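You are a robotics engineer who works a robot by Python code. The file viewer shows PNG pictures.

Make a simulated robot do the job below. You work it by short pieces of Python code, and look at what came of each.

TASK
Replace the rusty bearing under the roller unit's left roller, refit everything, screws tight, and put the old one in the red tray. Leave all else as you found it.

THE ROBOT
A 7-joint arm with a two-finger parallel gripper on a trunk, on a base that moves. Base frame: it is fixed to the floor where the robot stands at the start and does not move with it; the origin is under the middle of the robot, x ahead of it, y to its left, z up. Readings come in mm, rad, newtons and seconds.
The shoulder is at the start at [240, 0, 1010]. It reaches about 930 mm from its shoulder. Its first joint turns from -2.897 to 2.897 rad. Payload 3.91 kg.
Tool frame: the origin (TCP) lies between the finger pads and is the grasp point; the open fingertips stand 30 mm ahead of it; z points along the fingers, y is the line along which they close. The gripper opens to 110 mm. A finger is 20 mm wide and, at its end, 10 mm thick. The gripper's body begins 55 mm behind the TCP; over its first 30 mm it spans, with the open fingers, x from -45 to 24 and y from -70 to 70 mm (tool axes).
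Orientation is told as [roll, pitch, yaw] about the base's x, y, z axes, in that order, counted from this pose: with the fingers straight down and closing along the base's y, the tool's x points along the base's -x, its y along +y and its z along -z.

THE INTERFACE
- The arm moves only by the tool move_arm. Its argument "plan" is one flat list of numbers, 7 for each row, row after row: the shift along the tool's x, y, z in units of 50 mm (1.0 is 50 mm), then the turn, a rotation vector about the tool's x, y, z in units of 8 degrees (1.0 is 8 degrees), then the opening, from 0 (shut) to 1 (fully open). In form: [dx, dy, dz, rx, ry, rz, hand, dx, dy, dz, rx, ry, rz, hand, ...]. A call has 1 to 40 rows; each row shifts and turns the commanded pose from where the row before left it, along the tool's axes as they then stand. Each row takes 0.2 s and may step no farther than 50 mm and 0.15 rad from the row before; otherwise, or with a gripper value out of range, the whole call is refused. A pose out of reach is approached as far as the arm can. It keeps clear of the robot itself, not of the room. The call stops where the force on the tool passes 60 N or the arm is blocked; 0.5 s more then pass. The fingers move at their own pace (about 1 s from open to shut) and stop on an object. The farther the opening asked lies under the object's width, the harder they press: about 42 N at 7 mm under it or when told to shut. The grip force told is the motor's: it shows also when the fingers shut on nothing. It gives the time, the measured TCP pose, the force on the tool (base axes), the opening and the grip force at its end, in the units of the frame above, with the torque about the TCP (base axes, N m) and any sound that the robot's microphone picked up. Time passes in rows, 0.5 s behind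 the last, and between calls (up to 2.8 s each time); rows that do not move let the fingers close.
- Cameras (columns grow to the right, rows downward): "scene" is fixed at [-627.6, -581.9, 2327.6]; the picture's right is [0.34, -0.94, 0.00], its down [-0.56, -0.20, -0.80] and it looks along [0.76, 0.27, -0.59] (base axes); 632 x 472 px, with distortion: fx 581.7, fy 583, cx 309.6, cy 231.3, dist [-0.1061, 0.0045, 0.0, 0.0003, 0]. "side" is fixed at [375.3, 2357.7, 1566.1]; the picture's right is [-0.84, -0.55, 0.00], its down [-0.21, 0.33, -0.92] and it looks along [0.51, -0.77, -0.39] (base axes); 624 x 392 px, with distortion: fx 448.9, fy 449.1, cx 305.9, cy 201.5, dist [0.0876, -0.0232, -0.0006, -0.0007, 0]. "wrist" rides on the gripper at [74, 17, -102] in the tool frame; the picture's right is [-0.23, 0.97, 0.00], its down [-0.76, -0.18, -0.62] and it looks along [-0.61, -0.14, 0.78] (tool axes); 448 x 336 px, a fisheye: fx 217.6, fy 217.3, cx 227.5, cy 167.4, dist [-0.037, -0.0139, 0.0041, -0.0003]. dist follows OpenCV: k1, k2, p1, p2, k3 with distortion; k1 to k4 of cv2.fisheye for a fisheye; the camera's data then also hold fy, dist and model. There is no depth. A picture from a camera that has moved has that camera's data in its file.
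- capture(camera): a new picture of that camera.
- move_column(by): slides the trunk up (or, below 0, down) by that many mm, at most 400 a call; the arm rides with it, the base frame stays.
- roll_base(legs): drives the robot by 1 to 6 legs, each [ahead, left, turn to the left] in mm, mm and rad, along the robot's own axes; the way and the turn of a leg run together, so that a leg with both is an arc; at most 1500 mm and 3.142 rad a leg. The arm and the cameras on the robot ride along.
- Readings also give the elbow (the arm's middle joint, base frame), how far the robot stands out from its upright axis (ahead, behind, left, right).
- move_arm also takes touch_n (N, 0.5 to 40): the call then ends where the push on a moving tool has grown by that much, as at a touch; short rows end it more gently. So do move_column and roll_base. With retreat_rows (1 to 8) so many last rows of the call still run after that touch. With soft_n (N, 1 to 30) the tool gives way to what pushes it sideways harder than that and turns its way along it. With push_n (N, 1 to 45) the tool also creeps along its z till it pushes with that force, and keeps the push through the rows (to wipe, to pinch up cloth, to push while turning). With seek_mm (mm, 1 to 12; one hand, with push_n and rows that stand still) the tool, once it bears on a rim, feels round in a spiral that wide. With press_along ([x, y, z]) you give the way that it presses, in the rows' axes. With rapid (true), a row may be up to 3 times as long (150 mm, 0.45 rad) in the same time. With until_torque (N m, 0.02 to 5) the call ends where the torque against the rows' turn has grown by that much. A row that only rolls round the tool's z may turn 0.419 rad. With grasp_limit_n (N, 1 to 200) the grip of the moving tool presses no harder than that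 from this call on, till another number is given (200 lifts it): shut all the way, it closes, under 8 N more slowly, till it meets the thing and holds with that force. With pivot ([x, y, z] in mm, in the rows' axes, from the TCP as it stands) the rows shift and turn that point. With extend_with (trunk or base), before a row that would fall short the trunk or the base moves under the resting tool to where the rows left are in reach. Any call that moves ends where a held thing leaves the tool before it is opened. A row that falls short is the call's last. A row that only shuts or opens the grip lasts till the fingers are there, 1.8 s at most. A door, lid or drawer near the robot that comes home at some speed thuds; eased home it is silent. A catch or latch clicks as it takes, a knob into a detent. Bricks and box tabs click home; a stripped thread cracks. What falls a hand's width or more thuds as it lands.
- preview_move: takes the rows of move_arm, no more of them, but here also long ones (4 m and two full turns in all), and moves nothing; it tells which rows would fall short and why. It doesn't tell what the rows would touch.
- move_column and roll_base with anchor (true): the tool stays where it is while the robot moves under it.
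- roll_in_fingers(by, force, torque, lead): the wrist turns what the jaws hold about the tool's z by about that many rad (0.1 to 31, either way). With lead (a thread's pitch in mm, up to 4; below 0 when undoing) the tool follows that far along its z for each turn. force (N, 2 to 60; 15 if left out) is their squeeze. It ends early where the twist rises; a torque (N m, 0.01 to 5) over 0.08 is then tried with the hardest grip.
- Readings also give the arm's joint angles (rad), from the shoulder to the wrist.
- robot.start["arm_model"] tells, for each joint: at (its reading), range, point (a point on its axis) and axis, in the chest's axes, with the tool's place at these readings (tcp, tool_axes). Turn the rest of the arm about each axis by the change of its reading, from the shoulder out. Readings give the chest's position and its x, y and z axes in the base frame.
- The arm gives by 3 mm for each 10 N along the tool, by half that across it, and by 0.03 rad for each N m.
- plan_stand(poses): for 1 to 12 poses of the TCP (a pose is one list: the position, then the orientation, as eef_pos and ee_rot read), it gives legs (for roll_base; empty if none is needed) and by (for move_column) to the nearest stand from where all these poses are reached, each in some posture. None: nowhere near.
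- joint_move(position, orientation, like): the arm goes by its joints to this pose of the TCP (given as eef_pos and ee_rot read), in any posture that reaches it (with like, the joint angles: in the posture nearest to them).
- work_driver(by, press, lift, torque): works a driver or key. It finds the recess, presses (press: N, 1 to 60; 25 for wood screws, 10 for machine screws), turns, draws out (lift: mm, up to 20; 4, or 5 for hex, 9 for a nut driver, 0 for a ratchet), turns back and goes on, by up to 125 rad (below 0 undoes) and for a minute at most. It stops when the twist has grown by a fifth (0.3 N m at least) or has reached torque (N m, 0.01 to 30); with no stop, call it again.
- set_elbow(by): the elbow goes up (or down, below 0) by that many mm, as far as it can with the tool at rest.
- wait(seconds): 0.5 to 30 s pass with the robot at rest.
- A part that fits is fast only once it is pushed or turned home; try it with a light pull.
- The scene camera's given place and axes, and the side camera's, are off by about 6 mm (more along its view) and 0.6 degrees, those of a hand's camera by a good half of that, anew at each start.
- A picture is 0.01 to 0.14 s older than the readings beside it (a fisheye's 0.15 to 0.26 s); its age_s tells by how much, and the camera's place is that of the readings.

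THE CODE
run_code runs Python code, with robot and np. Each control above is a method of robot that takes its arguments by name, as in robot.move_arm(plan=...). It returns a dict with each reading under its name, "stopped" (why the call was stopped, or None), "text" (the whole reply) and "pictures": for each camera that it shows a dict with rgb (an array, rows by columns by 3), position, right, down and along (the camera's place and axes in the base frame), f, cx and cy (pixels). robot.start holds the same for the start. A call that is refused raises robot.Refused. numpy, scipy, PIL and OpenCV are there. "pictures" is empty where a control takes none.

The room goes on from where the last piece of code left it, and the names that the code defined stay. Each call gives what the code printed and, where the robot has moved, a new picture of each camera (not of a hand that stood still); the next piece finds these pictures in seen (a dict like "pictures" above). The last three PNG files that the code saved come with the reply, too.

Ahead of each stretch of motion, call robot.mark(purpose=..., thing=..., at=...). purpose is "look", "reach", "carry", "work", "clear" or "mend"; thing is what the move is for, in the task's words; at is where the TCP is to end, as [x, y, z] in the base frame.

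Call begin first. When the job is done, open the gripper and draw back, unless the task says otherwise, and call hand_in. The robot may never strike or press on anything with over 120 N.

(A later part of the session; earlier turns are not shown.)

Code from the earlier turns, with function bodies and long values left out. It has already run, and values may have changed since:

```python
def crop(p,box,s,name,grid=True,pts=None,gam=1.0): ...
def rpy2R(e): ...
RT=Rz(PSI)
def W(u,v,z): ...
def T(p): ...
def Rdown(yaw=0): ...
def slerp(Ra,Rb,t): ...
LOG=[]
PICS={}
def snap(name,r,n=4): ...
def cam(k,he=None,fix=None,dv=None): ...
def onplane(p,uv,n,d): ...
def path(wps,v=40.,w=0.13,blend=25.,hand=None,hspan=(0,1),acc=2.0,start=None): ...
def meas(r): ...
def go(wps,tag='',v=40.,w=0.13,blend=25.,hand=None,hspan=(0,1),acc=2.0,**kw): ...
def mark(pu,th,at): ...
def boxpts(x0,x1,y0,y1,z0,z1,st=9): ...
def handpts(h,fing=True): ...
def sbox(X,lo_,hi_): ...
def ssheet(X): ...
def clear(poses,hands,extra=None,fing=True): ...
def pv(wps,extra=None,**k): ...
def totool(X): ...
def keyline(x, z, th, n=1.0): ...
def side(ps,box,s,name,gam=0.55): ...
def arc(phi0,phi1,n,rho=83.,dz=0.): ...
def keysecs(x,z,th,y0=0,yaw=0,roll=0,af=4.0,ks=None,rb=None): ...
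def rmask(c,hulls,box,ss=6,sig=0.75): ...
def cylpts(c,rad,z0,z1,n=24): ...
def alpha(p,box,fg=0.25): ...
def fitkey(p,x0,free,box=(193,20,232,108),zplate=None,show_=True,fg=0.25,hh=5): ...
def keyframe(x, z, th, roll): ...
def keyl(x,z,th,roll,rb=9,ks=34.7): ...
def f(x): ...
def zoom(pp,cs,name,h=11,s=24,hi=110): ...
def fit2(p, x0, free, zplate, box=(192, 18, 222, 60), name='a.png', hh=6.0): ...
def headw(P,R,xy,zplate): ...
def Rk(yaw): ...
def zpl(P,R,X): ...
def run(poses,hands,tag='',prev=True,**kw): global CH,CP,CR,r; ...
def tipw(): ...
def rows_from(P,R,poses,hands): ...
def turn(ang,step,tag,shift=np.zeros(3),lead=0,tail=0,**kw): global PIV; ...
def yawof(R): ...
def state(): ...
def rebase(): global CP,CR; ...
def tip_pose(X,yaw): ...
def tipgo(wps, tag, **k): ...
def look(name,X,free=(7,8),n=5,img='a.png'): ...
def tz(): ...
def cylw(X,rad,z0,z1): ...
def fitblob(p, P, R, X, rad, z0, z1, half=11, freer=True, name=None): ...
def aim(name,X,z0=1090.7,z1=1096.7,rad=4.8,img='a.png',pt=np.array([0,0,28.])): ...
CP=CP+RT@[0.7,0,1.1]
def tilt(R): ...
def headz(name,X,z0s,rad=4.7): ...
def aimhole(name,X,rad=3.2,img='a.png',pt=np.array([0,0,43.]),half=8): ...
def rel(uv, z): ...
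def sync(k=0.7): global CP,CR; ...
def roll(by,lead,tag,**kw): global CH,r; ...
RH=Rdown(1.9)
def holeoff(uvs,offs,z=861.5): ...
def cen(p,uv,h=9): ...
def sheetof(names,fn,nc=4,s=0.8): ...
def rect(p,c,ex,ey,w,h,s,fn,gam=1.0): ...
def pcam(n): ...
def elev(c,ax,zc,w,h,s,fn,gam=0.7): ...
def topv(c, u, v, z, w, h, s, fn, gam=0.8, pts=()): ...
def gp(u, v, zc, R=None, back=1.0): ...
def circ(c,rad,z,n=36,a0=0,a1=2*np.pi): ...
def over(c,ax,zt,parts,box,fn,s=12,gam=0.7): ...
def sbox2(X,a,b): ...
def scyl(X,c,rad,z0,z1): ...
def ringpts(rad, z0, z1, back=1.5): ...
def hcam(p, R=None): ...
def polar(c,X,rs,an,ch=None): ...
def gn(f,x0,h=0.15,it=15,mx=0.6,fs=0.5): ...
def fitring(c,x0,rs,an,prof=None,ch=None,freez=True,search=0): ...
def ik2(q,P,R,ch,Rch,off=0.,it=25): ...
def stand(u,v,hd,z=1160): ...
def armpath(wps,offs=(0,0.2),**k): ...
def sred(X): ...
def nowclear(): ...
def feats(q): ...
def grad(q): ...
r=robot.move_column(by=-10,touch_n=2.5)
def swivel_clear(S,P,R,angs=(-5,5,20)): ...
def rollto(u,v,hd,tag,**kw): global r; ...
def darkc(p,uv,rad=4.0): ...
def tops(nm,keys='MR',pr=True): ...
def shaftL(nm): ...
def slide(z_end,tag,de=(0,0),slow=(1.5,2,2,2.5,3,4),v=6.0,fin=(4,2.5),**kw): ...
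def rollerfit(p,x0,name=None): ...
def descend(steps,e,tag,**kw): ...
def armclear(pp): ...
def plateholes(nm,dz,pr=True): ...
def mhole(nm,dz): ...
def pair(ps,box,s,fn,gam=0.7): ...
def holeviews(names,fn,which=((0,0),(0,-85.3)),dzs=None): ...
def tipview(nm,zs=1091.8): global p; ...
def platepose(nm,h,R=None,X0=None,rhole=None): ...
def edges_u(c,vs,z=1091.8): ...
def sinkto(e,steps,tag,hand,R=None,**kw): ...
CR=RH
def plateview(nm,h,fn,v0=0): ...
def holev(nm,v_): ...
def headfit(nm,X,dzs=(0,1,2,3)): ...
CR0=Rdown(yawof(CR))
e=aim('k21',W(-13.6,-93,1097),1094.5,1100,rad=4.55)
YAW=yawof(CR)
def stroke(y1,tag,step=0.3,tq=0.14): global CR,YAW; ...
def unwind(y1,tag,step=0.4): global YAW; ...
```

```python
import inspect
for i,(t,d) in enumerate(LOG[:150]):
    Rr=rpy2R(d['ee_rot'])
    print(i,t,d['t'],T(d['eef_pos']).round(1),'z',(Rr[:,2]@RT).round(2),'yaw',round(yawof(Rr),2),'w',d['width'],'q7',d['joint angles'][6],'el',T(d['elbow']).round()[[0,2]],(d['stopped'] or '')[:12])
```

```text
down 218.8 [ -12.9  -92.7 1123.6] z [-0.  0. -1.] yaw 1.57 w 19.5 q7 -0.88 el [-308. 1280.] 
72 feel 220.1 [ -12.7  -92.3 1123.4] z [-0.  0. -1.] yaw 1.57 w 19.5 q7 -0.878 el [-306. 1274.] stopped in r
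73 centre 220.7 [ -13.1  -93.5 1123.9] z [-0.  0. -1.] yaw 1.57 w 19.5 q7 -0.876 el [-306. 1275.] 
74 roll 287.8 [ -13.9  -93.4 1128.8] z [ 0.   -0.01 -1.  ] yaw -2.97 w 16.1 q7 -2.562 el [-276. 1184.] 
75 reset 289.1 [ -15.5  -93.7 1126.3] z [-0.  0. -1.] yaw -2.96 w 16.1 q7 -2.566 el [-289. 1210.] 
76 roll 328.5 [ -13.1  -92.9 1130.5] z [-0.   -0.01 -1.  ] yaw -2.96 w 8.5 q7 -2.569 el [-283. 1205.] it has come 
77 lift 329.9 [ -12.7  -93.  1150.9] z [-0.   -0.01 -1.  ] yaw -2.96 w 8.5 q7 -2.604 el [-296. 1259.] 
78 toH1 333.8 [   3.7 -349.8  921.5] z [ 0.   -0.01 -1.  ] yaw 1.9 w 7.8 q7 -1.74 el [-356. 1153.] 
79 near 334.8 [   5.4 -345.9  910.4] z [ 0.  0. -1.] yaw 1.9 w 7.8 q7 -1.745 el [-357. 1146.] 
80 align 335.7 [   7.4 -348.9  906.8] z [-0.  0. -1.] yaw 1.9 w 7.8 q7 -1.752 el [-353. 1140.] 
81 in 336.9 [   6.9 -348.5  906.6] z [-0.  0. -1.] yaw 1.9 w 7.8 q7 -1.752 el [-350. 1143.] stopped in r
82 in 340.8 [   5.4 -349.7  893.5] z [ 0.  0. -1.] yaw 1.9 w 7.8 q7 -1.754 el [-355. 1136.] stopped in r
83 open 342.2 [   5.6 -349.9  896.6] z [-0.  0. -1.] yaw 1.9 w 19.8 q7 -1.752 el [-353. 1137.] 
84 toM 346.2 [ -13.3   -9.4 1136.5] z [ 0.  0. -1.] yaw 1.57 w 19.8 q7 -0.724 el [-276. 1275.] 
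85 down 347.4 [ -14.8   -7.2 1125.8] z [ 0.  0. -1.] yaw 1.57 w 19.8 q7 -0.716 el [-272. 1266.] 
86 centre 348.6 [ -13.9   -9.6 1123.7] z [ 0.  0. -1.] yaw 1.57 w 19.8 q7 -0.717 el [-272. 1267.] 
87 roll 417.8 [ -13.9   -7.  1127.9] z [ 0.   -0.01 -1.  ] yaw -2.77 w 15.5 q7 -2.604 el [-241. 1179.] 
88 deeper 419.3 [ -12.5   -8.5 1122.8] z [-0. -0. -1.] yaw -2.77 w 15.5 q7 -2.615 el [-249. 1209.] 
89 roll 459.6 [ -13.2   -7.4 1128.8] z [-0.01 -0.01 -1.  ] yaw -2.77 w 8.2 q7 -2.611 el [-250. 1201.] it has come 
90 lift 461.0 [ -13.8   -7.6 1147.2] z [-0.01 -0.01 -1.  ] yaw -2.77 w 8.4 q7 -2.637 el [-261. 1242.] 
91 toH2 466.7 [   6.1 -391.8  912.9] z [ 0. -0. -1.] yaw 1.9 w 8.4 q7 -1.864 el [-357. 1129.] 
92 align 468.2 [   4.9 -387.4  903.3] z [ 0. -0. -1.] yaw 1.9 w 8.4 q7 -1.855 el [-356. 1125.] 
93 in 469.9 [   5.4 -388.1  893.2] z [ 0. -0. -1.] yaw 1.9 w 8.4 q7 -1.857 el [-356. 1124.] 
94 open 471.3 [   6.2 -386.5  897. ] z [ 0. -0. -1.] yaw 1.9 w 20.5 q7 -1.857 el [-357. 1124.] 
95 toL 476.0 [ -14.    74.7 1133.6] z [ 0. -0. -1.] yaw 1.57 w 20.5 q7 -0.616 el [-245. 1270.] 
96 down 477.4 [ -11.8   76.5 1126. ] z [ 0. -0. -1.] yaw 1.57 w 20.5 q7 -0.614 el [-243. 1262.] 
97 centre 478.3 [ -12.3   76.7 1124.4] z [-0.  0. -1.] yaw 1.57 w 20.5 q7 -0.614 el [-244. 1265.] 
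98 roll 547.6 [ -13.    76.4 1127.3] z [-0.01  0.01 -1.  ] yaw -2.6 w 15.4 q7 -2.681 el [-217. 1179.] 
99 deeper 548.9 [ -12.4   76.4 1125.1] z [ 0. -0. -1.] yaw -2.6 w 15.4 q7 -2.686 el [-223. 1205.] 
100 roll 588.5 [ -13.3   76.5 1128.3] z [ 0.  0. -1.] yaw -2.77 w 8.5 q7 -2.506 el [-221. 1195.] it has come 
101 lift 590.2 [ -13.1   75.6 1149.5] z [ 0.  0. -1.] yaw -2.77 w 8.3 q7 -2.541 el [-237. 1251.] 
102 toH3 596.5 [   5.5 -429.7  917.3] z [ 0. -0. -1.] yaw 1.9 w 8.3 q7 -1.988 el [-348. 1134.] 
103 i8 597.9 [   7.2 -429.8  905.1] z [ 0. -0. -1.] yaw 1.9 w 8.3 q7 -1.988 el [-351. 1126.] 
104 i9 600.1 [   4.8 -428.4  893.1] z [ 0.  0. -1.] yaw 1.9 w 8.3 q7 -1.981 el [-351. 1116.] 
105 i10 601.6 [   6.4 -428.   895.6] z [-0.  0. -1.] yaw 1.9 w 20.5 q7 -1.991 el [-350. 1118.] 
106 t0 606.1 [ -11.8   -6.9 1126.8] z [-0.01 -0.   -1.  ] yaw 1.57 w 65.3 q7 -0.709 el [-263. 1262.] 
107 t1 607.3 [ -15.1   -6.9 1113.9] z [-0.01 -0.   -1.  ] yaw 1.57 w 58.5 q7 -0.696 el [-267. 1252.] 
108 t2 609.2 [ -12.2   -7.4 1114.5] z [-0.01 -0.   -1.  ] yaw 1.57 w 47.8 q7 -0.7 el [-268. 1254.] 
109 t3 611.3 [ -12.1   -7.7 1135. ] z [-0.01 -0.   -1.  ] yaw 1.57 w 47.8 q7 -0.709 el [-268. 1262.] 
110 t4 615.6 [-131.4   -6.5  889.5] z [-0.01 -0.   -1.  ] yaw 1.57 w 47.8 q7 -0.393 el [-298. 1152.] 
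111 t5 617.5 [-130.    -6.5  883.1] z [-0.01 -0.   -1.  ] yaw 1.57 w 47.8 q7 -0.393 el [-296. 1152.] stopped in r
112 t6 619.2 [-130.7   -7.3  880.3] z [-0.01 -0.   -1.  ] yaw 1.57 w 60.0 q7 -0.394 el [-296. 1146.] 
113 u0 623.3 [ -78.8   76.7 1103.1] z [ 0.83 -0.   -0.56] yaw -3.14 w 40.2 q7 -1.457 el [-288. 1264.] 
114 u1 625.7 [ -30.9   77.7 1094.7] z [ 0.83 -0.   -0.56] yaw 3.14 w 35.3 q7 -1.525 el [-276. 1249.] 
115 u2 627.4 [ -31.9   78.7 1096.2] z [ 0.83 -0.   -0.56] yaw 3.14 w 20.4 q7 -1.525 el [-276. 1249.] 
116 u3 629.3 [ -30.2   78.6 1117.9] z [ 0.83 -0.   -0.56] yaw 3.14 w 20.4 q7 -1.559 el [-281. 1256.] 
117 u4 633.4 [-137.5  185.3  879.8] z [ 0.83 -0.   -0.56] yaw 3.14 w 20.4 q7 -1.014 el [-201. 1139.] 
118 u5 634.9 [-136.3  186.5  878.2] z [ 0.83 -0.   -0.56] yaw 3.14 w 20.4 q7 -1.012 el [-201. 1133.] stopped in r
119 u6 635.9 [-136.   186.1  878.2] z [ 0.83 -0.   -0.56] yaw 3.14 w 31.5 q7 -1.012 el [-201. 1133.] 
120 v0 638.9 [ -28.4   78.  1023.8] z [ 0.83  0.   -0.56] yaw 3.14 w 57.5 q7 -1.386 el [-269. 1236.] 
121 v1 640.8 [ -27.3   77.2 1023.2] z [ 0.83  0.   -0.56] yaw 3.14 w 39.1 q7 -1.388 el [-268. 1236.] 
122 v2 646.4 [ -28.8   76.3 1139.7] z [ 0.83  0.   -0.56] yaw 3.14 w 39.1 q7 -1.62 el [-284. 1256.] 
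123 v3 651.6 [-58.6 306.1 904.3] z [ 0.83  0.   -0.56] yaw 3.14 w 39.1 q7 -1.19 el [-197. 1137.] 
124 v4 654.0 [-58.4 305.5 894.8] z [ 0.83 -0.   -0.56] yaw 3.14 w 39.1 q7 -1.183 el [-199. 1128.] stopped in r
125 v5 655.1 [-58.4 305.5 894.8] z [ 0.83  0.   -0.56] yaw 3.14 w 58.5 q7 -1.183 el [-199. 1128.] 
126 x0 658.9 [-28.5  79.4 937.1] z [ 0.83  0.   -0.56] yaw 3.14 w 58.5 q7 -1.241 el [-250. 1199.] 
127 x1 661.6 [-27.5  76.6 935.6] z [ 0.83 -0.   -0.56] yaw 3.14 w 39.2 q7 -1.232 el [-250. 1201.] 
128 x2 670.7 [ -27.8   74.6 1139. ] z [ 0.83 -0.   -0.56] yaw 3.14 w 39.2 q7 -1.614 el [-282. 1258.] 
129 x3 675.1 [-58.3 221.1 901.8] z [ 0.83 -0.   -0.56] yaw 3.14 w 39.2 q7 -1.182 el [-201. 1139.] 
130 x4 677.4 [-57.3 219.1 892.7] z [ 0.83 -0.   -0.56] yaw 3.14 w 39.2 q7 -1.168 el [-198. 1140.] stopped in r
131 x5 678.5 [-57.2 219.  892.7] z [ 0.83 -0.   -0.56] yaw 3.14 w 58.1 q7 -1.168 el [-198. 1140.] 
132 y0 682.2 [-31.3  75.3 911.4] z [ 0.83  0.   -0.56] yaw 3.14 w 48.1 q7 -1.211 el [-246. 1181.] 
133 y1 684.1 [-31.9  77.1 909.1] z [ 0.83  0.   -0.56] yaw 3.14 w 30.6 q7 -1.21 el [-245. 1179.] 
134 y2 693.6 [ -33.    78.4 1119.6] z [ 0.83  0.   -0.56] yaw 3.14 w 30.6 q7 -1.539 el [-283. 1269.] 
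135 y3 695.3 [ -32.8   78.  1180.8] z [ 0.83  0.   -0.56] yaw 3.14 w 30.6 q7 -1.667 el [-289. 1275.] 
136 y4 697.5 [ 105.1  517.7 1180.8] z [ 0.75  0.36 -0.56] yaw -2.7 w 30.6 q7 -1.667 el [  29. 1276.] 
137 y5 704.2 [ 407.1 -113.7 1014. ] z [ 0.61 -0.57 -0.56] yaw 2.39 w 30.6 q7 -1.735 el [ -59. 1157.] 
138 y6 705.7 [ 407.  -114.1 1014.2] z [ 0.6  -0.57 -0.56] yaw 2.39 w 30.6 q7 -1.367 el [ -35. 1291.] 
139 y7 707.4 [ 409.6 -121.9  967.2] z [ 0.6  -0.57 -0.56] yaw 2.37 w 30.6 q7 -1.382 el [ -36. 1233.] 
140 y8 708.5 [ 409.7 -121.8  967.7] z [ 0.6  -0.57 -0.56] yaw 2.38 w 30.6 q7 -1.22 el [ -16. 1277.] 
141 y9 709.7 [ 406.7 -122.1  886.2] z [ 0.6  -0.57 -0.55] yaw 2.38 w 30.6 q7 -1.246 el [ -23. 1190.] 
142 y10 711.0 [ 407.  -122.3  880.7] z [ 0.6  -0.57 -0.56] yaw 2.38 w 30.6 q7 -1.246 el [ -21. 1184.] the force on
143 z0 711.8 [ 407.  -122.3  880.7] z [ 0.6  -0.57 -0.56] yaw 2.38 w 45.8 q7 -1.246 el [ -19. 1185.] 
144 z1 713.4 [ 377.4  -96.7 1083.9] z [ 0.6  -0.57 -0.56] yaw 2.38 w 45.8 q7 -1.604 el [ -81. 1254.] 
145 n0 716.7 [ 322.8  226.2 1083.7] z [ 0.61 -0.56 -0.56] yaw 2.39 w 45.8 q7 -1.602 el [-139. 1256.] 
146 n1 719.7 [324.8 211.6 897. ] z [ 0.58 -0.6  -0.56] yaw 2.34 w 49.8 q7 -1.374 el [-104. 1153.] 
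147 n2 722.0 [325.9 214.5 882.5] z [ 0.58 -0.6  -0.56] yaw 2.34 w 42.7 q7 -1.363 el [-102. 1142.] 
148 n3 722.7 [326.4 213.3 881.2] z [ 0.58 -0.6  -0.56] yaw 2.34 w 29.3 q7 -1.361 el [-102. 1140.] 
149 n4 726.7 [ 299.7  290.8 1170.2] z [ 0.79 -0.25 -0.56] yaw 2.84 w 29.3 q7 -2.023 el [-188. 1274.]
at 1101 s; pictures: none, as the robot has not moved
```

```python
def pl(a,b):
  for i,(t,d) in list(enumerate(LOG))[a:b]:
    Rr=rpy2R(d['ee_rot'])
    print(i,t,d['t'],T(d['eef_pos']).round(1),'z',(Rr[:,2]@RT).round(2),'yaw',round(yawof(Rr),2),'w',d['width'],'q7',d['joint angles'][6],'el',T(d['elbow']).round()[[0,2]],(d['stopped'] or '')[:12])
pl(0,72)
print(len(LOG))
```

```text
0 base 2.4 [-307.   -31.6 1104. ] z [-0. -0. -1.] yaw -0.31 w 110.0 q7 -1.492 el [-408. 1176.] 
1 col 4.7 [-306.   -30.5 1243.2] z [ 0.  0. -1.] yaw -0.31 w 110.0 q7 -1.492 el [-405. 1317.] 
2 jm 8.7 [-194.4 -250.2  929.5] z [ 1.  0. -0.] yaw 1.57 w 110.0 q7 0.724 el [-660. 1121.] 
3 pre 12.6 [-156.8 -257.2  873.8] z [ 1.  0. -0.] yaw 1.57 w 13.8 q7 0.752 el [-627. 1069.] 
4 in 14.3 [-134.4 -259.9  872.2] z [ 1.  0. -0.] yaw 1.57 w 10.3 q7 0.742 el [-603. 1065.] 
5 grip 15.6 [-134.4 -259.8  871.7] z [ 1.  0. -0.] yaw 1.57 w 3.5 q7 0.742 el [-604. 1062.] 
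6 carry 20.4 [ -13.3  -94.4 1196.1] z [ 0.  0. -1.] yaw 1.57 w 3.5 q7 -0.922 el [-311. 1308.] 
7 wait 21.4 [ -13.3  -94.5 1196.1] z [ 0. -0. -1.] yaw 1.57 w 3.5 q7 -0.92 el [-311. 1308.] 
8 up3 22.9 [ -13.9  -96.4 1197.5] z [ 0.  0. -1.] yaw 1.57 w 3.5 q7 -0.927 el [-313. 1310.] 
9 wait 23.5 [ -13.9  -96.4 1197.5] z [ 0.  0. -1.] yaw 1.57 w 3.5 q7 -0.927 el [-313. 1310.] 
10 roll1 25.7 [ -15.1  -76.4 1191.8] z [ 0.   -0.01 -1.  ] yaw 1.57 w 3.5 q7 -0.881 el [-306. 1310.] 
11 roll2 28.1 [ -14.5  -51.9 1177.8] z [ 0.   -0.02 -1.  ] yaw 1.57 w 3.5 q7 -0.829 el [-297. 1307.] 
12 roll3 30.5 [ -14.   -32.8 1154. ] z [ 0.   -0.01 -1.  ] yaw 1.57 w 3.5 q7 -0.784 el [-291. 1298.] 
13 over R 31.9 [ -13.2  -27.8 1164.9] z [ 0. -0. -1.] yaw 1.57 w 3.5 q7 -0.789 el [-286. 1300.] 
14 centre 32.9 [ -12.4  -23.6 1166.1] z [ 0. -0. -1.] yaw 1.57 w 3.5 q7 -0.784 el [-286. 1302.] 
15 drv 91.2 [ -15.4  -52.9 1145.2] z [-0.28 -0.25 -0.93] yaw -2.39 w 4.0 q7 3.011 el [-267. 1331.] the bit has 
16 toblock 98.1 [-126.6 -264.4  949.4] z [ 0.47  0.18 -0.86] yaw 1.66 w 4.0 q7 -1.175 el [-558. 1064.] 
17 down 99.5 [-126.2 -259.8  902.3] z [ 0.47  0.18 -0.86] yaw 1.66 w 4.0 q7 -1.187 el [-563. 1038.] 
18 touch 101.2 [-127.1 -261.9  895.3] z [ 0.47  0.18 -0.86] yaw 1.66 w 3.8 q7 -1.197 el [-562. 1037.] stopped in r
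19 loosen 102.3 [-127.4 -262.2  895.3] z [ 0.47  0.18 -0.86] yaw 1.66 w 10.9 q7 -1.199 el [-565. 1036.] 
20 swing 109.0 [-130.1 -257.9  872.6] z [ 1.   -0.03  0.  ] yaw 1.54 w 10.9 q7 -2.714 el [-582.  797.] 
21 grip 110.3 [-130.1 -257.9  872.5] z [ 1.   -0.03  0.  ] yaw 1.54 w 3.7 q7 -2.714 el [-582.  797.] 
22 lift 112.8 [-124.6 -256.8  974.9] z [ 0.65 -0.01 -0.76] yaw 1.56 w 3.7 q7 -1.677 el [-452.  829.] 
23 carry 117.1 [ -12.7  -26.  1158.8] z [-0.  0. -1.] yaw 1.57 w 3.7 q7 -0.74 el [-272. 1265.] 
24 near 118.5 [ -12.4  -26.  1153.8] z [ 0.01 -0.05 -1.  ] yaw 1.57 w 3.7 q7 -0.735 el [-270. 1265.] 
25 corr 119.5 [ -12.3  -25.7 1151.7] z [ 0.01 -0.04 -1.  ] yaw 1.57 w 3.7 q7 -0.731 el [-269. 1266.] 
26 touch 122.3 [ -14.2  -25.4 1144.6] z [ 0.01 -0.04 -1.  ] yaw 1.57 w 3.7 q7 -0.723 el [-272. 1260.] stopped in r
27 seek 125.9 [ -38.3  -29.3 1144.5] z [ 0.02 -0.05 -1.  ] yaw 1.92 w 3.7 q7 -1.014 el [-279. 1250.] 
28 seek2 129.3 [ -59.1  -41.6 1144.1] z [ 0.03 -0.03 -1.  ] yaw 2.3 w 3.7 q7 -1.356 el [-289. 1235.] 
29 seek3 133.2 [ -76.5  -64.2 1145.3] z [ 0.05 -0.01 -1.  ] yaw 2.7 w 3.7 q7 -1.756 el [-303. 1216.] 
30 back 142.8 [  -6.7  -23.  1141.4] z [-0.   -0.04 -1.  ] yaw 1.46 w 3.7 q7 -0.62 el [-259. 1232.] stopped in r
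31 undo1 145.1 [ -21.9  -24.6 1140. ] z [ 0.01 -0.04 -1.  ] yaw 1.7 w 3.7 q7 -0.813 el [-264. 1226.] 
32 undo2 145.9 [ -25.8  -24.2 1140.1] z [ 0.01 -0.04 -1.  ] yaw 1.75 w 3.7 q7 -0.859 el [-267. 1240.] 
33 undo3 146.6 [ -29.2  -26.1 1140.9] z [ 0.01 -0.04 -1.  ] yaw 1.79 w 3.7 q7 -0.901 el [-278. 1256.] 
34 undo4 147.4 [ -31.8  -27.1 1141.4] z [ 0.01 -0.04 -1.  ] yaw 1.83 w 3.7 q7 -0.935 el [-278. 1254.] 
35 undo5 148.6 [ -50.2  -34.5 1140.2] z [ 0.02 -0.03 -1.  ] yaw 2.12 w 3.7 q7 -1.21 el [-293. 1264.] 
36 undo6 150.0 [ -65.2  -47.8 1140.5] z [ 0.03 -0.02 -1.  ] yaw 2.43 w 3.7 q7 -1.497 el [-304. 1254.] 
37 undo7 151.5 [ -76.6  -65.6 1140.4] z [ 0.03 -0.02 -1.  ] yaw 2.73 w 3.7 q7 -1.822 el [-318. 1263.] 
38 undo8 152.7 [ -80.3  -76.4 1140.8] z [ 0.03 -0.01 -1.  ] yaw 2.89 w 3.7 q7 -1.991 el [-327. 1252.] 
39 out 154.1 [ -81.1  -76.8 1149.9] z [ 0.03 -0.01 -1.  ] yaw 2.89 w 3.7 q7 -1.99 el [-323. 1253.] 
40 toM 157.6 [   5.8   58.7 1144. ] z [-0.01 -0.03 -1.  ] yaw 1.3 w 3.7 q7 -0.44 el [-249. 1298.] 
41 seekM 165.8 [ -67.    38.5 1138.8] z [ 0.04 -0.03 -1.  ] yaw 2.42 w 3.7 q7 -1.346 el [-270. 1265.] 
42 undoM0 166.8 [ -72.6   31.  1138.5] z [ 0.03 -0.02 -1.  ] yaw 2.56 w 3.7 q7 -1.478 el [-272. 1257.] 
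43 undoM1 167.9 [ -75.8   21.2 1138.8] z [ 0.03 -0.02 -1.  ] yaw 2.7 w 3.7 q7 -1.621 el [-272. 1255.] 
44 out 169.3 [ -77.3   20.4 1147.8] z [ 0.03 -0.02 -1.  ] yaw 2.7 w 3.7 q7 -1.621 el [-276. 1259.] 
45 toL 172.6 [   2.2  143.3 1148.4] z [-0.   -0.02 -1.  ] yaw 1.35 w 3.7 q7 -0.394 el [-229. 1286.] 
46 corr 173.7 [   1.6  145.2 1143. ] z [-0.   -0.02 -1.  ] yaw 1.35 w 3.7 q7 -0.386 el [-228. 1281.] 
47 L0 176.1 [  -8.8  146.2 1141.2] z [-0.   -0.02 -1.  ] yaw 1.52 w 3.7 q7 -0.511 el [-227. 1279.] 
48 L1 177.4 [ -19.7  144.9 1141.3] z [-0.   -0.02 -1.  ] yaw 1.66 w 3.7 q7 -0.623 el [-229. 1277.] 
49 L2 178.9 [ -30.8  144.4 1140.8] z [ 0.01 -0.02 -1.  ] yaw 1.82 w 3.7 q7 -0.742 el [-228. 1277.] 
50 L3 180.4 [ -40.7  141.8 1139.1] z [ 0.01 -0.02 -1.  ] yaw 1.97 w 3.7 q7 -0.862 el [-231. 1272.] 
51 upright 181.3 [ -39.   140.5 1140. ] z [-0.  0. -1.] yaw 1.97 w 3.7 q7 -0.866 el [-228. 1266.] 
52 L4 182.6 [ -49.6  134.6 1138.3] z [-0.01  0.01 -1.  ] yaw 2.13 w 3.7 q7 -0.997 el [-229. 1262.] 
53 L5 184.0 [ -57.7  128.5 1138.9] z [-0.01  0.01 -1.  ] yaw 2.29 w 3.7 q7 -1.134 el [-230. 1253.] 
54 L6 185.5 [ -65.5  119.9 1140. ] z [-0.01  0.01 -1.  ] yaw 2.45 w 3.7 q7 -1.279 el [-232. 1250.] 
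55 Lb0 186.6 [ -60.  126. 1139.] z [-0.01  0.01 -1.  ] yaw 2.33 w 3.7 q7 -1.169 el [-230. 1252.] 
56 Lb1 187.7 [ -55.3  132.4 1139.1] z [-0.01  0.01 -1.  ] yaw 2.21 w 3.7 q7 -1.065 el [-227. 1251.] 
57 Lb2 188.8 [ -47.8  136.8 1138.7] z [-0.01  0.01 -1.  ] yaw 2.09 w 3.7 q7 -0.962 el [-228. 1258.] 
58 Lb3 189.9 [ -39.6  138.9 1140.2] z [-0.01  0.02 -1.  ] yaw 1.97 w 3.7 q7 -0.86 el [-225. 1257.] 
59 Lb4 191.0 [ -33.2  142.  1138.1] z [-0.01  0.02 -1.  ] yaw 1.85 w 3.7 q7 -0.77 el [-224. 1260.] 
60 Lb5 192.1 [ -23.6  145.3 1138.5] z [-0.01  0.01 -1.  ] yaw 1.73 w 3.7 q7 -0.667 el [-222. 1261.] 
61 Lu 193.2 [ -35.5  141.5 1138.5] z [ 0.    0.01 -1.  ] yaw 1.88 w 3.7 q7 -0.784 el [-223. 1257.] 
62 Lu 194.3 [ -42.9  140.1 1138.4] z [ 0.    0.01 -1.  ] yaw 2.0 w 3.7 q7 -0.883 el [-227. 1258.] 
63 Lu 196.8 [ -68.7  118.4 1139.1] z [-0.01  0.01 -1.  ] yaw 2.5 w 3.7 q7 -1.323 el [-233. 1247.] 
64 out 198.5 [ -68.9  117.4 1150.9] z [-0.01  0.01 -1.  ] yaw 2.5 w 3.7 q7 -1.326 el [-233. 1255.] 
65 toblock 205.2 [-136.3 -257.   885.8] z [1.   0.03 0.  ] yaw 1.6 w 3.7 q7 -0.86 el [-706.  890.] 
66 low 206.3 [-135.6 -257.7  875.9] z [1.   0.03 0.  ] yaw 1.6 w 3.7 q7 -0.867 el [-703.  885.] 
67 set 208.1 [-135.3 -258.3  871.5] z [1.   0.03 0.  ] yaw 1.6 w 3.7 q7 -0.609 el [-701.  885.] stopped in r
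68 open 209.4 [-135.3 -257.   873.5] z [1.   0.03 0.  ] yaw 1.6 w 10.9 q7 -0.609 el [-702.  886.] 
69 back 212.3 [-163.  -257.7  874.7] z [1.   0.03 0.  ] yaw 1.6 w 10.9 q7 0.412 el [-723.  920.] 
70 toR 217.4 [ -12.9  -94.6 1136.8] z [-0.  0. -1.] yaw 1.57 w 22.3 q7 -0.892 el [-307. 1287.] 
71 down 218.8 [ -12.9  -92.7 1123.6] z [-0.  0. -1.] yaw 1.57 w 19.5 q7 -0.88 el [-308. 1280.] 
213
at 1101 s; pictures: none, as the robot has not moved
```

```python
pl(len(LOG)-50,len(LOG))
print(r['text'])
print(list(PICS.keys()))
```

```text
163 q0 778.4 [-58.2 302.9 894.5] z [ 0.83  0.   -0.56] yaw 3.14 w 58.2 q7 -1.461 el [-218. 1036.] 
164 q1 780.3 [-58.4 307.8 896.2] z [ 0.83  0.   -0.56] yaw -3.14 w 39.0 q7 -1.463 el [-216. 1037.] 
165 q2 785.7 [ -27.6   76.8 1139. ] z [ 0.83  0.   -0.56] yaw 3.14 w 39.0 q7 -1.906 el [-258. 1125.] 
166 q3 794.0 [ -25.6   75.7 1024.7] z [ 0.83  0.   -0.56] yaw 3.14 w 39.0 q7 -1.831 el [-279. 1064.] stopped in r
167 q4 794.7 [ -27.6   77.  1024.2] z [ 0.83  0.   -0.56] yaw 3.14 w 56.1 q7 -1.829 el [-280. 1067.] 
168 e0 798.5 [-138.3  183.6  882. ] z [ 0.83 -0.   -0.55] yaw 3.14 w 34.0 q7 -1.482 el [-255.  996.] 
169 e1 800.2 [-137.1  185.   879.1] z [ 0.83 -0.   -0.55] yaw 3.14 w 32.6 q7 -1.477 el [-257.  993.] 
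170 e2 801.2 [-137.1  185.   879.1] z [ 0.83 -0.   -0.55] yaw 3.14 w 20.8 q7 -1.478 el [-257.  993.] 
171 e3 806.0 [ -33.4   76.2 1118.8] z [ 0.83 -0.   -0.55] yaw 3.14 w 20.8 q7 -1.777 el [-263. 1157.] 
172 e4 809.7 [ -32.4   77.1 1095.5] z [ 0.83 -0.   -0.55] yaw 3.14 w 20.8 q7 -1.756 el [-266. 1143.] stopped in r
173 e5 810.5 [ -32.4   77.1 1095.5] z [ 0.83 -0.   -0.55] yaw 3.14 w 35.8 q7 -1.756 el [-266. 1143.] 
174 e6 815.4 [-130.2   -8.1  893.5] z [ 0. -0. -1.] yaw 1.57 w 61.7 q7 -0.433 el [-315. 1098.] 
175 e7 817.3 [-130.   -10.7  882.8] z [ 0. -0. -1.] yaw 1.57 w 59.6 q7 -0.442 el [-316. 1092.] 
176 e8 818.8 [-131.1   -9.4  881.9] z [ 0. -0. -1.] yaw 1.57 w 47.8 q7 -0.442 el [-316. 1091.] 
177 e9 823.7 [ -15.4   -9.4 1122.8] z [ 0. -0. -1.] yaw 1.57 w 47.8 q7 -0.707 el [-272. 1246.] 
178 e10 826.4 [ -12.3  -10.2 1112.7] z [ 0. -0. -1.] yaw 1.57 w 47.8 q7 -0.705 el [-269. 1239.] 
179 e11 827.3 [ -14.1   -9.6 1111.5] z [ 0. -0. -1.] yaw 1.57 w 59.7 q7 -0.702 el [-269. 1240.] 
180 j0 832.0 [   6.8 -390.4  906.5] z [ 0.  0. -1.] yaw 1.9 w 21.1 q7 -1.897 el [-351. 1127.] 
181 j1 834.9 [   4.4 -390.2  892. ] z [ 0.  0. -1.] yaw 1.9 w 18.0 q7 -1.894 el [-358. 1117.] stopped in r
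182 j2 835.8 [   5.9 -387.6  891.6] z [ 0. -0. -1.] yaw 1.9 w 15.2 q7 -1.887 el [-355. 1119.] 
183 j3 836.8 [   4.7 -387.5  892.9] z [ 0. -0. -1.] yaw 1.9 w 8.2 q7 -1.888 el [-357. 1118.] 
184 j4 843.1 [ -16.8   -6.  1140.6] z [ 0. -0. -1.] yaw 1.9 w 8.2 q7 -1.052 el [-272. 1274.] 
185 j5 844.2 [ -12.3   -8.8 1137.4] z [ 0. -0. -1.] yaw 1.9 w 7.7 q7 -1.063 el [-273. 1270.] 
186 j6 846.5 [ -12.8   -8.4 1128.7] z [ 0.  0. -1.] yaw 1.9 w 7.4 q7 -1.058 el [-272. 1264.] stopped in r
187 j7 893.2 [ -13.9   -8.5 1127.2] z [-0.01 -0.   -1.  ] yaw -1.54 w 14.5 q7 2.433 el [-245. 1184.] 
188 j8 957.2 [ -13.9   -8.  1125.2] z [-0.01 -0.01 -1.  ] yaw -0.69 w 15.0 q7 1.585 el [-249. 1180.] 
189 j9 958.0 [ -13.6   -8.  1124.9] z [-0.01 -0.   -1.  ] yaw -0.69 w 7.6 q7 1.585 el [-248. 1186.] 
190 j10 960.5 [ -13.7   -7.7 1125.1] z [-0.01  0.   -1.  ] yaw -1.05 w 8.4 q7 1.925 el [-259. 1232.] 
191 j11 961.9 [ -13.7   -7.7 1124.8] z [-0.01 -0.   -1.  ] yaw -1.05 w 21.7 q7 1.932 el [-256. 1234.] 
192 k10 968.2 [   5.4 -349.2  905. ] z [-0.01 -0.01 -1.  ] yaw 1.9 w 21.7 q7 -1.789 el [-353. 1125.] 
193 k11 970.5 [   3.9 -348.5  891.9] z [-0.01 -0.   -1.  ] yaw 1.89 w 17.5 q7 -1.782 el [-355. 1118.] 
194 k12 971.3 [   5.3 -349.3  892.5] z [-0. -0. -1.] yaw 1.89 w 8.2 q7 -1.785 el [-355. 1118.] 
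195 k13 976.8 [ -12.3  -92.7 1146.7] z [-0. -0. -1.] yaw 1.89 w 8.2 q7 -1.189 el [-300. 1271.] 
196 k14 978.2 [ -12.6  -94.4 1137.7] z [-0. -0. -1.] yaw 1.89 w 8.2 q7 -1.185 el [-301. 1263.] 
197 k15 980.9 [ -13.5  -93.3 1127. ] z [-0. -0. -1.] yaw 1.89 w 8.2 q7 -1.178 el [-299. 1256.] stopped in r
198 k16 1032.0 [ -13.1  -92.1 1133. ] z [-0. -0. -1.] yaw 1.19 w 0.1 q7 -0.445 el [-280. 1196.] the grip shu
199 k17 1032.8 [ -13.1  -92.1 1133. ] z [-0. -0. -1.] yaw 1.19 w 18.2 q7 -0.445 el [-280. 1196.] 
200 k18 1034.0 [ -13.1  -92.9 1125.4] z [-0. -0. -1.] yaw 1.19 w 18.2 q7 -0.45 el [-291. 1218.] 
201 k19 1079.9 [ -12.5  -93.7 1131.4] z [ 0.01 -0.   -1.  ] yaw 1.18 w 0.0 q7 -0.438 el [-281. 1191.] the grip shu
202 k20 1080.9 [ -12.5  -93.7 1131.4] z [ 0.01 -0.   -1.  ] yaw 1.18 w 18.1 q7 -0.438 el [-281. 1191.] 
203 k21 1082.2 [ -14.3  -92.9 1125.1] z [ 0.  0. -1.] yaw 1.18 w 16.1 q7 -0.438 el [-290. 1217.] 
204 k22 1083.2 [ -14.3  -93.2 1124.7] z [-0.  0. -1.] yaw 1.18 w 12.8 q7 -0.442 el [-290. 1221.] 
205 k23s 1084.0 [ -14.5  -93.4 1125.3] z [ 0. -0. -1.] yaw 1.18 w 8.2 q7 -0.443 el [-293. 1224.] 
206 k23 1086.6 [ -14.5  -93.5 1124.8] z [-0. -0. -1.] yaw -1.91 w 8.2 q7 2.583 el [-313. 1299.] 
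207 k24u0 1090.1 [ -14.5  -93.  1125.7] z [-0.  0. -1.] yaw -2.98 w 17.5 q7 -2.587 el [-298. 1248.] 
208 k24_0s 1090.9 [ -12.7  -93.  1124.6] z [ 0. -0. -1.] yaw -2.98 w 7.9 q7 -2.58 el [-298. 1248.] 
209 k24_0 1094.9 [ -12.   -93.1 1123.3] z [-0.  0. -1.] yaw -1.9 w 7.9 q7 2.581 el [-311. 1295.] 
210 k24u1 1098.6 [ -12.   -93.6 1123.8] z [-0. -0. -1.] yaw -2.97 w 16.8 q7 -2.588 el [-297. 1248.] 
211 k24_1s 1099.4 [ -12.   -93.1 1123.7] z [-0.01  0.   -1.  ] yaw -2.98 w 8.3 q7 -2.576 el [-297. 1248.] 
212 k24_1 1101.2 [ -12.   -93.  1123.5] z [-0.  0. -1.] yaw 1.79 w 8.3 q7 -1.084 el [-305. 1269.] stopped in r
t: 1101.2
eef_pos: [734.6, -329.0, 1123.5]
ee_rot: [0.004, -0.002, 1.412]
force: [-0.7, -0.6, -0.3]
wrist_torque: [0.05, 0.02, -0.02]
width: 8.3
finger_force: 41.9
joint angles: [0.557, 1.84, -1.436, 1.52, 1.838, -1.716, -1.084]
elbow: [386.8, -412.4, 1269.2]
joints allow a turn about the tool's z of: [4.189, -1.92]
trunk travel left (down, up): [-685.0, -2.0]
robot x, y, heading: [50.8, 55.4, -0.671]
stands out: [833.0, 340.0, 340.0, 340.0]
chest position: [159.7, -34.5, 1169.2]
chest axes: [[0.7822, -0.6231, 0.0001], [0.6231, 0.7822, 0.0], [-0.0001, 0.0001, 1.0]]
stopped in row 7: the torque grew by the amount asked; the commanded pose is now the measured one
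['w0', 'w1', 'w2', 'k0', 'S', 'D', 'k1', 'k2', 's0', 'D2', 'S2', 's0b', 'D3', 's1', 's1b', 's2', 's3', 's4', 's5', 's6', 's7', 'b0', 'b1', 'b2', 'b3', 'c0', 'c1', 'c2', 'c3', 'c4', 'c5', 'c6', 'c7', 'c8', 'c9', 'c10', 'c11', 'm0', 'm1', 'm2', 'l0', 'l1', 'l2', 'l3', 'l4', 'p0', 'p1', 'p2', 'f0', 'f1', 'f2', 'f3', 'f4', 'f5', 'f6', 'h0', 'h1', 'h2', 'h3', 'h4', 'g0', 'g1', 'g2', 'g3', 'g4', 'g5', 'g6', 'g7', 'g8', 'g9', 'i0', 'i1', 'i2', 'i3', 'i4', 'i5', 'i6', 'i7', 'i8', 'i9', 'i10', 't0', 't1', 't2', 't3', 't4', 't5', 't6', 'u0', 'u1', 'u2', 'u3', 'u4', 'u5', 'u6', 'v0', 'v1', 'v2', 'v3', 'v4', 'v5', 'x0', 'x1', 'x2', 'x3', 'x4', 'x5', 'y0', 'y1', 'y2', 'y4', 'y5', 'y7', 'y9', 'y10', 'z0', 'z1', 'n0', 'n1', 'n2', 'n3', 'n4', 'n6', 'n7', 'n8', 'n9', 'n10', 'n11', 'o0', 'o1', 'o2', 'o3', 'o4', 'o5', 'q0', 'q1', 'q2', 'q3', 'q4', 'e0', 'e1', 'e2', 'e3', 'e4', 'e5', 'e6', 'e7', 'e8', 'e9', 'e10', 'e10b', 'e11', 'j0', 'j1', 'j2', 'j3', 'j4', 'j5', 'j6', 'j7', 'j8', 'k10', 'k11', 'k12', 'k13', 'k14', 'k15', 'k16', 'k17', 'k18', 'k19', 'k20', 'k21', 'k23', 'k24u0', 'k24u1', 'k24']
at 1101 s; pictures: none, as the robot has not moved
```

```python
mark('work','right screw',CP)
print(T(CP),YAW,tilt(CR))
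y0=YAW;P0=CP.copy();P0[2]=max(P0[2],1124.5)
ps=[(P0,Rdown(y0-0.07*k)) for k in range(1,6)];ps+=[ps[-1]]*2
run(ps,[0]*len(ps),'k25',until_torque=0.3)
print(yawof(meas(r)[1]))
```

```text
[ -12.65  -93.75 1124.65] 1.789 [0. 0.]
k25 t 1104.3 stop None | T [ -11.9  -93.  1123.7] F [ 1.7  0.9 -2.9] tq [ 0.01 -0.04  0.06] w 8.7 ff 42.5
   q [0.56, 1.864, -1.461, 1.52, 1.866, -1.693, -0.742] elbow [-307. -299. 1275.] chest z 1168.7 {}
   meanF [-0.6   0.21 -0.25]
   >> ["joints allow a turn about the tool's z of: [3.84, -2.269]"]
   meas-cmd [ 0.8  0.7 -0.9] [-1.1  1.2 -0.6] [3.4 2.6 0. ]
1.4389999999999998
at 1104 s; pictures: scene, wrist, side
```

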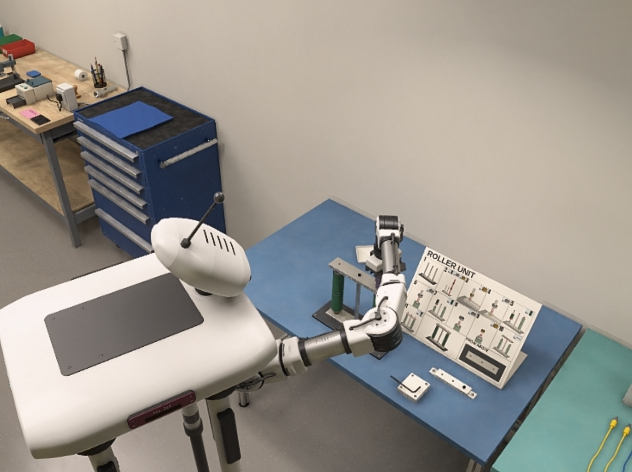

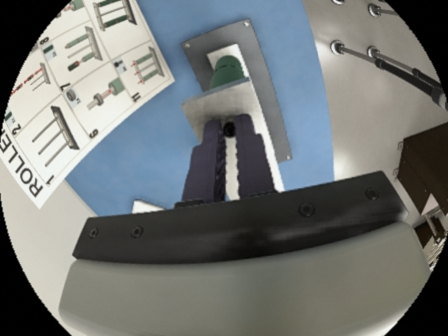

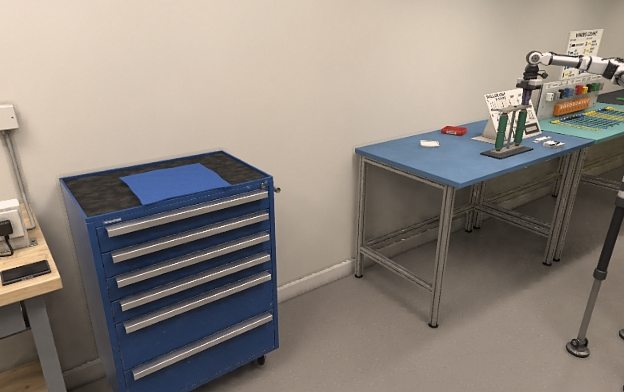

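```python
YAW=yawof(CR)
n=14;ys=np.linspace(YAW,-1.9,n+1)[1:];P0=CP.copy()
run([(P0,Rdown(y)) for y in ys]+[(P0,Rdown(ys[-1]))]*2,[0]*(n+2),'k26',until_torque=0.18)
print(yawof(meas(r)[1]))
```

```text
k26 t 1106.2 stop stopped in row 5: the torque grew by the amount asked; the commanded pose is now the measured one | T [ -12.6  -94.2 1124.7] F [0.2 0.7 0.4] tq [ 0.02 -0.05  0.03] w 7.9 ff 42.0
   q [0.567, 1.937, -1.536, 1.522, 1.937, -1.62, 0.11] elbow [-316. -291. 1304.] chest z 1171.7 {}
   >> ["joints allow a turn about the tool's z of: [2.967, -3.142]", 'stopped in row 5: the torque grew by the amount asked; the commanded pose is now the measured one']
   meas-cmd [ 0.  -0.4  0.1] [0.2 0.5 2.5] [ 0.3  1.4 -4.5]
0.564
at 1106 s; pictures: scene, wrist, side
```

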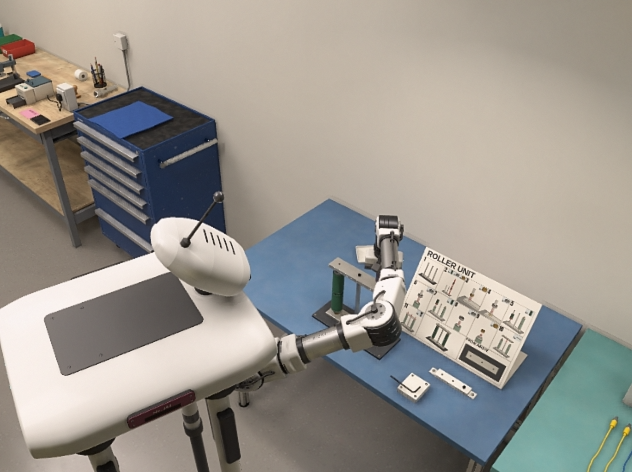

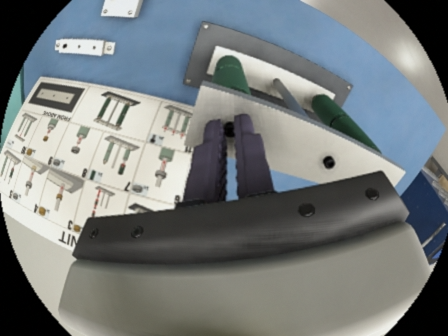

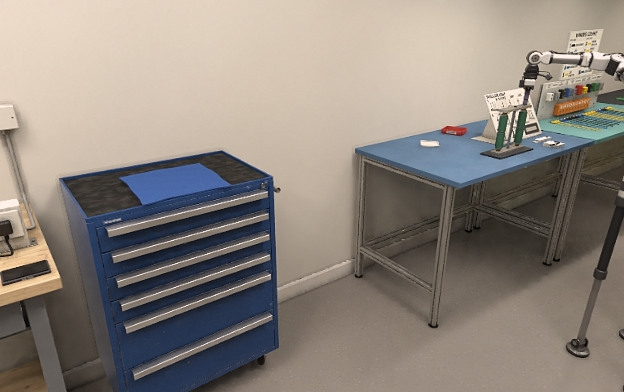

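```python
YAW=yawof(meas(r)[1]);CR=Rdown(YAW)
y0=YAW;P0=CP.copy()
ps=[(P0,Rdown(y0-0.07*k)) for k in range(1,6)];ps+=[ps[-1]]*2
run(ps,[0]*len(ps),'k27',until_torque=0.3)
print(yawof(meas(r)[1]))
p=snap('k27',r,6);crop(p,(205,103,255,150),18,'a.png',gam=0.6)
```

```text
k27 t 1108.0 stop None | T [ -12.2  -94.1 1124.7] F [ 1.3 -1.1 -2.6] tq [0.01 0.   0.13] w 8.2 ff 42.2
   q [0.564, 1.916, -1.51, 1.518, 1.913, -1.648, 0.464] elbow [-316. -291. 1292.] chest z 1168.5 {}
   meanF [ 1.22 -1.89 -2.9 ]
   >> ["joints allow a turn about the tool's z of: [2.618, -3.491]"]
   meas-cmd [ 0.4 -0.4  0.1] [-0.2 -1.4  1.1] [-1.2  0.8  3. ]
0.21699999999999994
at 1108 s; pictures: scene, wrist, side, a.png
```

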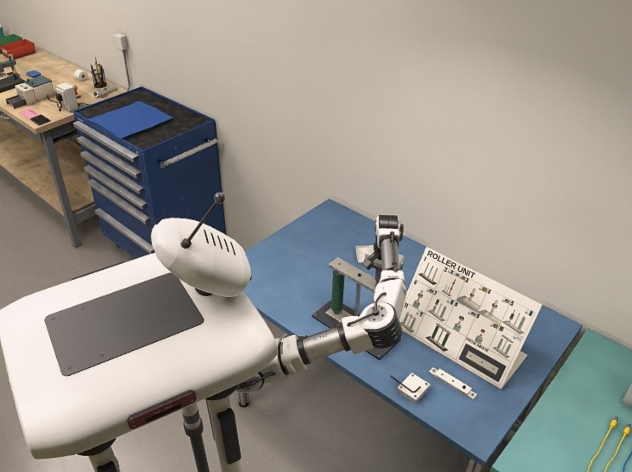

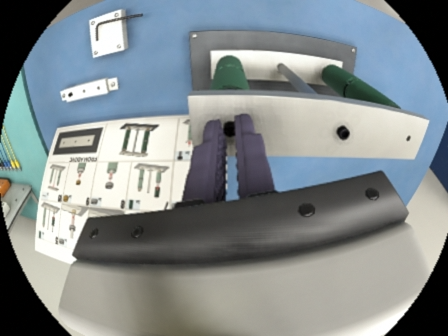

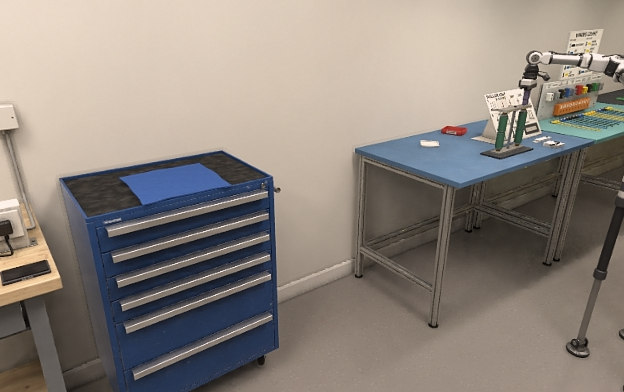

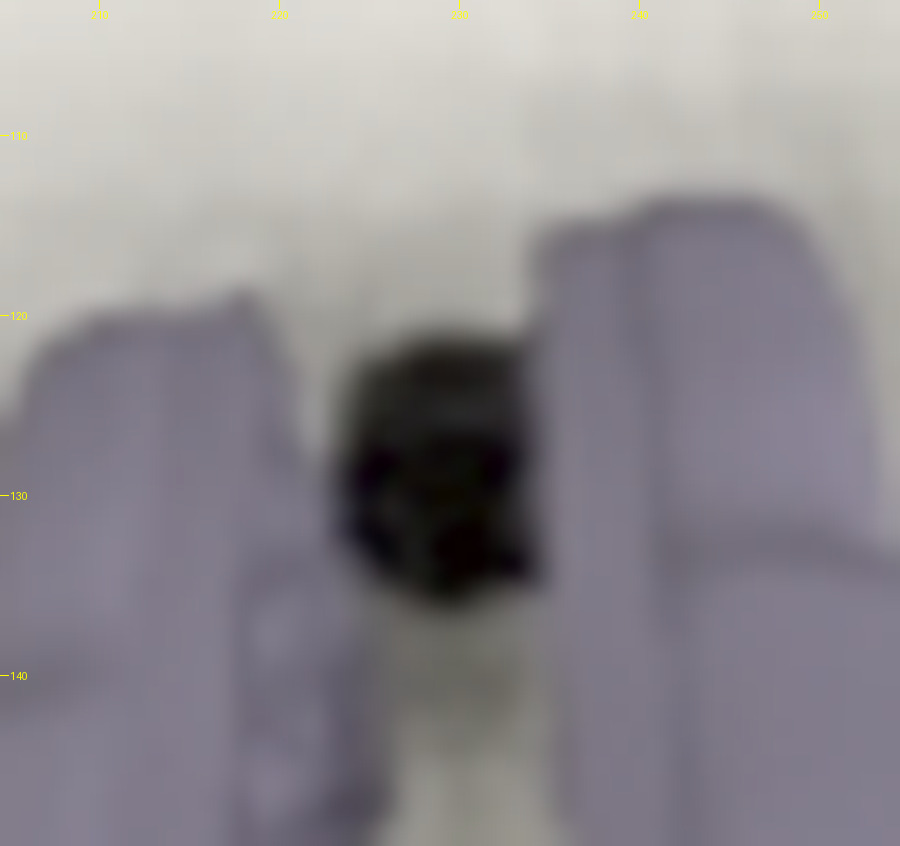

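```python
tg=W(5.0,-429,904)
mark('clear','right screw',CP+[0,0,45])
run([(CP,CR)],[21],'l10')
mark('reach','left screw',tg)
wps=[(CP+[0,0,45],slerp(CR,RH,0.05)),(W(-13,-140,1180),slerp(CR,RH,0.4)),(W(-22,-290,1100),slerp(CR,RH,0.9)),(tg+[0,0,60],RH),(tg,RH)]
print(pv(wps,v=32,w=0.135,acc=5,hand=21))
```

```text
l10 t 1108.8 stop None | T [ -14.7  -93.3 1126.1] F [ 0.6  0.4 -0.7] tq [ 0.03 -0.02 -0.02] w 21.3 ff 0.1
   q [0.564, 1.916, -1.508, 1.52, 1.915, -1.648, 0.466] elbow [-315. -293. 1294.] chest z 1168.6 {}
   meanF [ 1.37 -1.48 -1.63]
   >> ["joints allow a turn about the tool's z of: [2.618, -3.491]"]
   meas-cmd [-2.   0.5  1.5] [-1.3  0.3  2.1] [-1.2  0.8  3. ]
('every row is in reach', 25, {'table': (24.0, 24), 'holder': (12.0, 24), 'sheet': (72.0, 24), 'M': (57.6, 0), 'R': (10.8, 0), 'top': (5.8, 0)})
at 1109 s; pictures: scene, wrist, side
```

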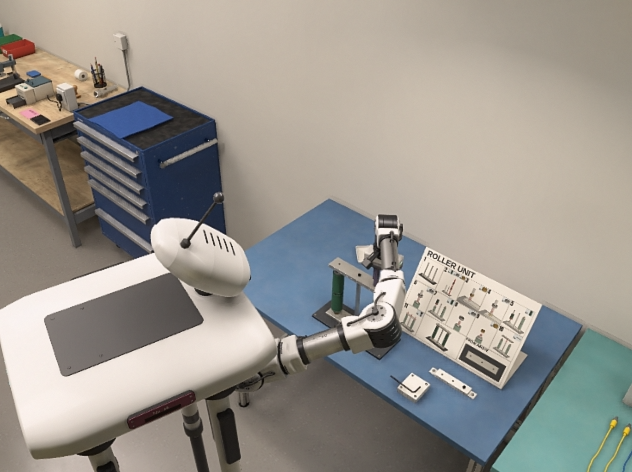

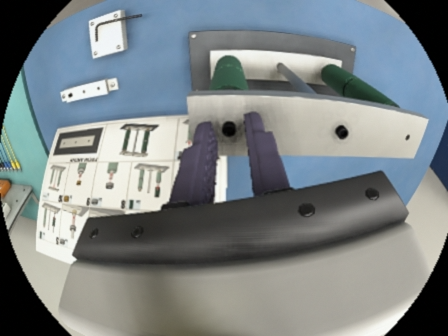

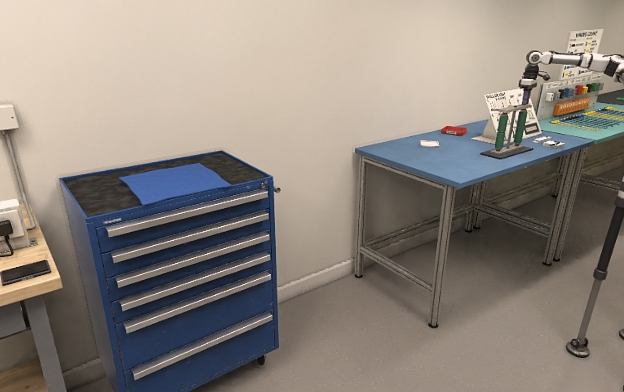

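```python
snap('l10',r,6)
go(wps,'l11',v=32,w=0.135,acc=5,hand=21)
sync(0.7);e=aim('l11',W(5,-429,864),860.8,866.3,rad=4.55);nowclear()
```

```text
l11 t 1114.1 stop None | T [   5.6 -428.1  903.8] F [-0.1 -0.1  0.5] tq [-0.01  0.03  0.02] w 21.3 ff 0.0
   q [0.744, 1.48, -1.59, 0.918, 1.515, -1.499, -2.019] elbow [-346. -352. 1134.] chest z 1169.9 {}
   >> ["joints allow a turn about the tool's z of: [5.061, -0.873]"]
   meas-cmd [ 0.6  0.9 -0.2] [ 0.7 -0.  -0. ] [ 3.2  0.  -0. ]
l11 offset (table) [-0.46 -1.37] r 4.61 seen at [   4.7 -429.7]
arm clear ('sheet', 146) off -0.04
at 1114 s; pictures: scene, wrist, side, a.png
```

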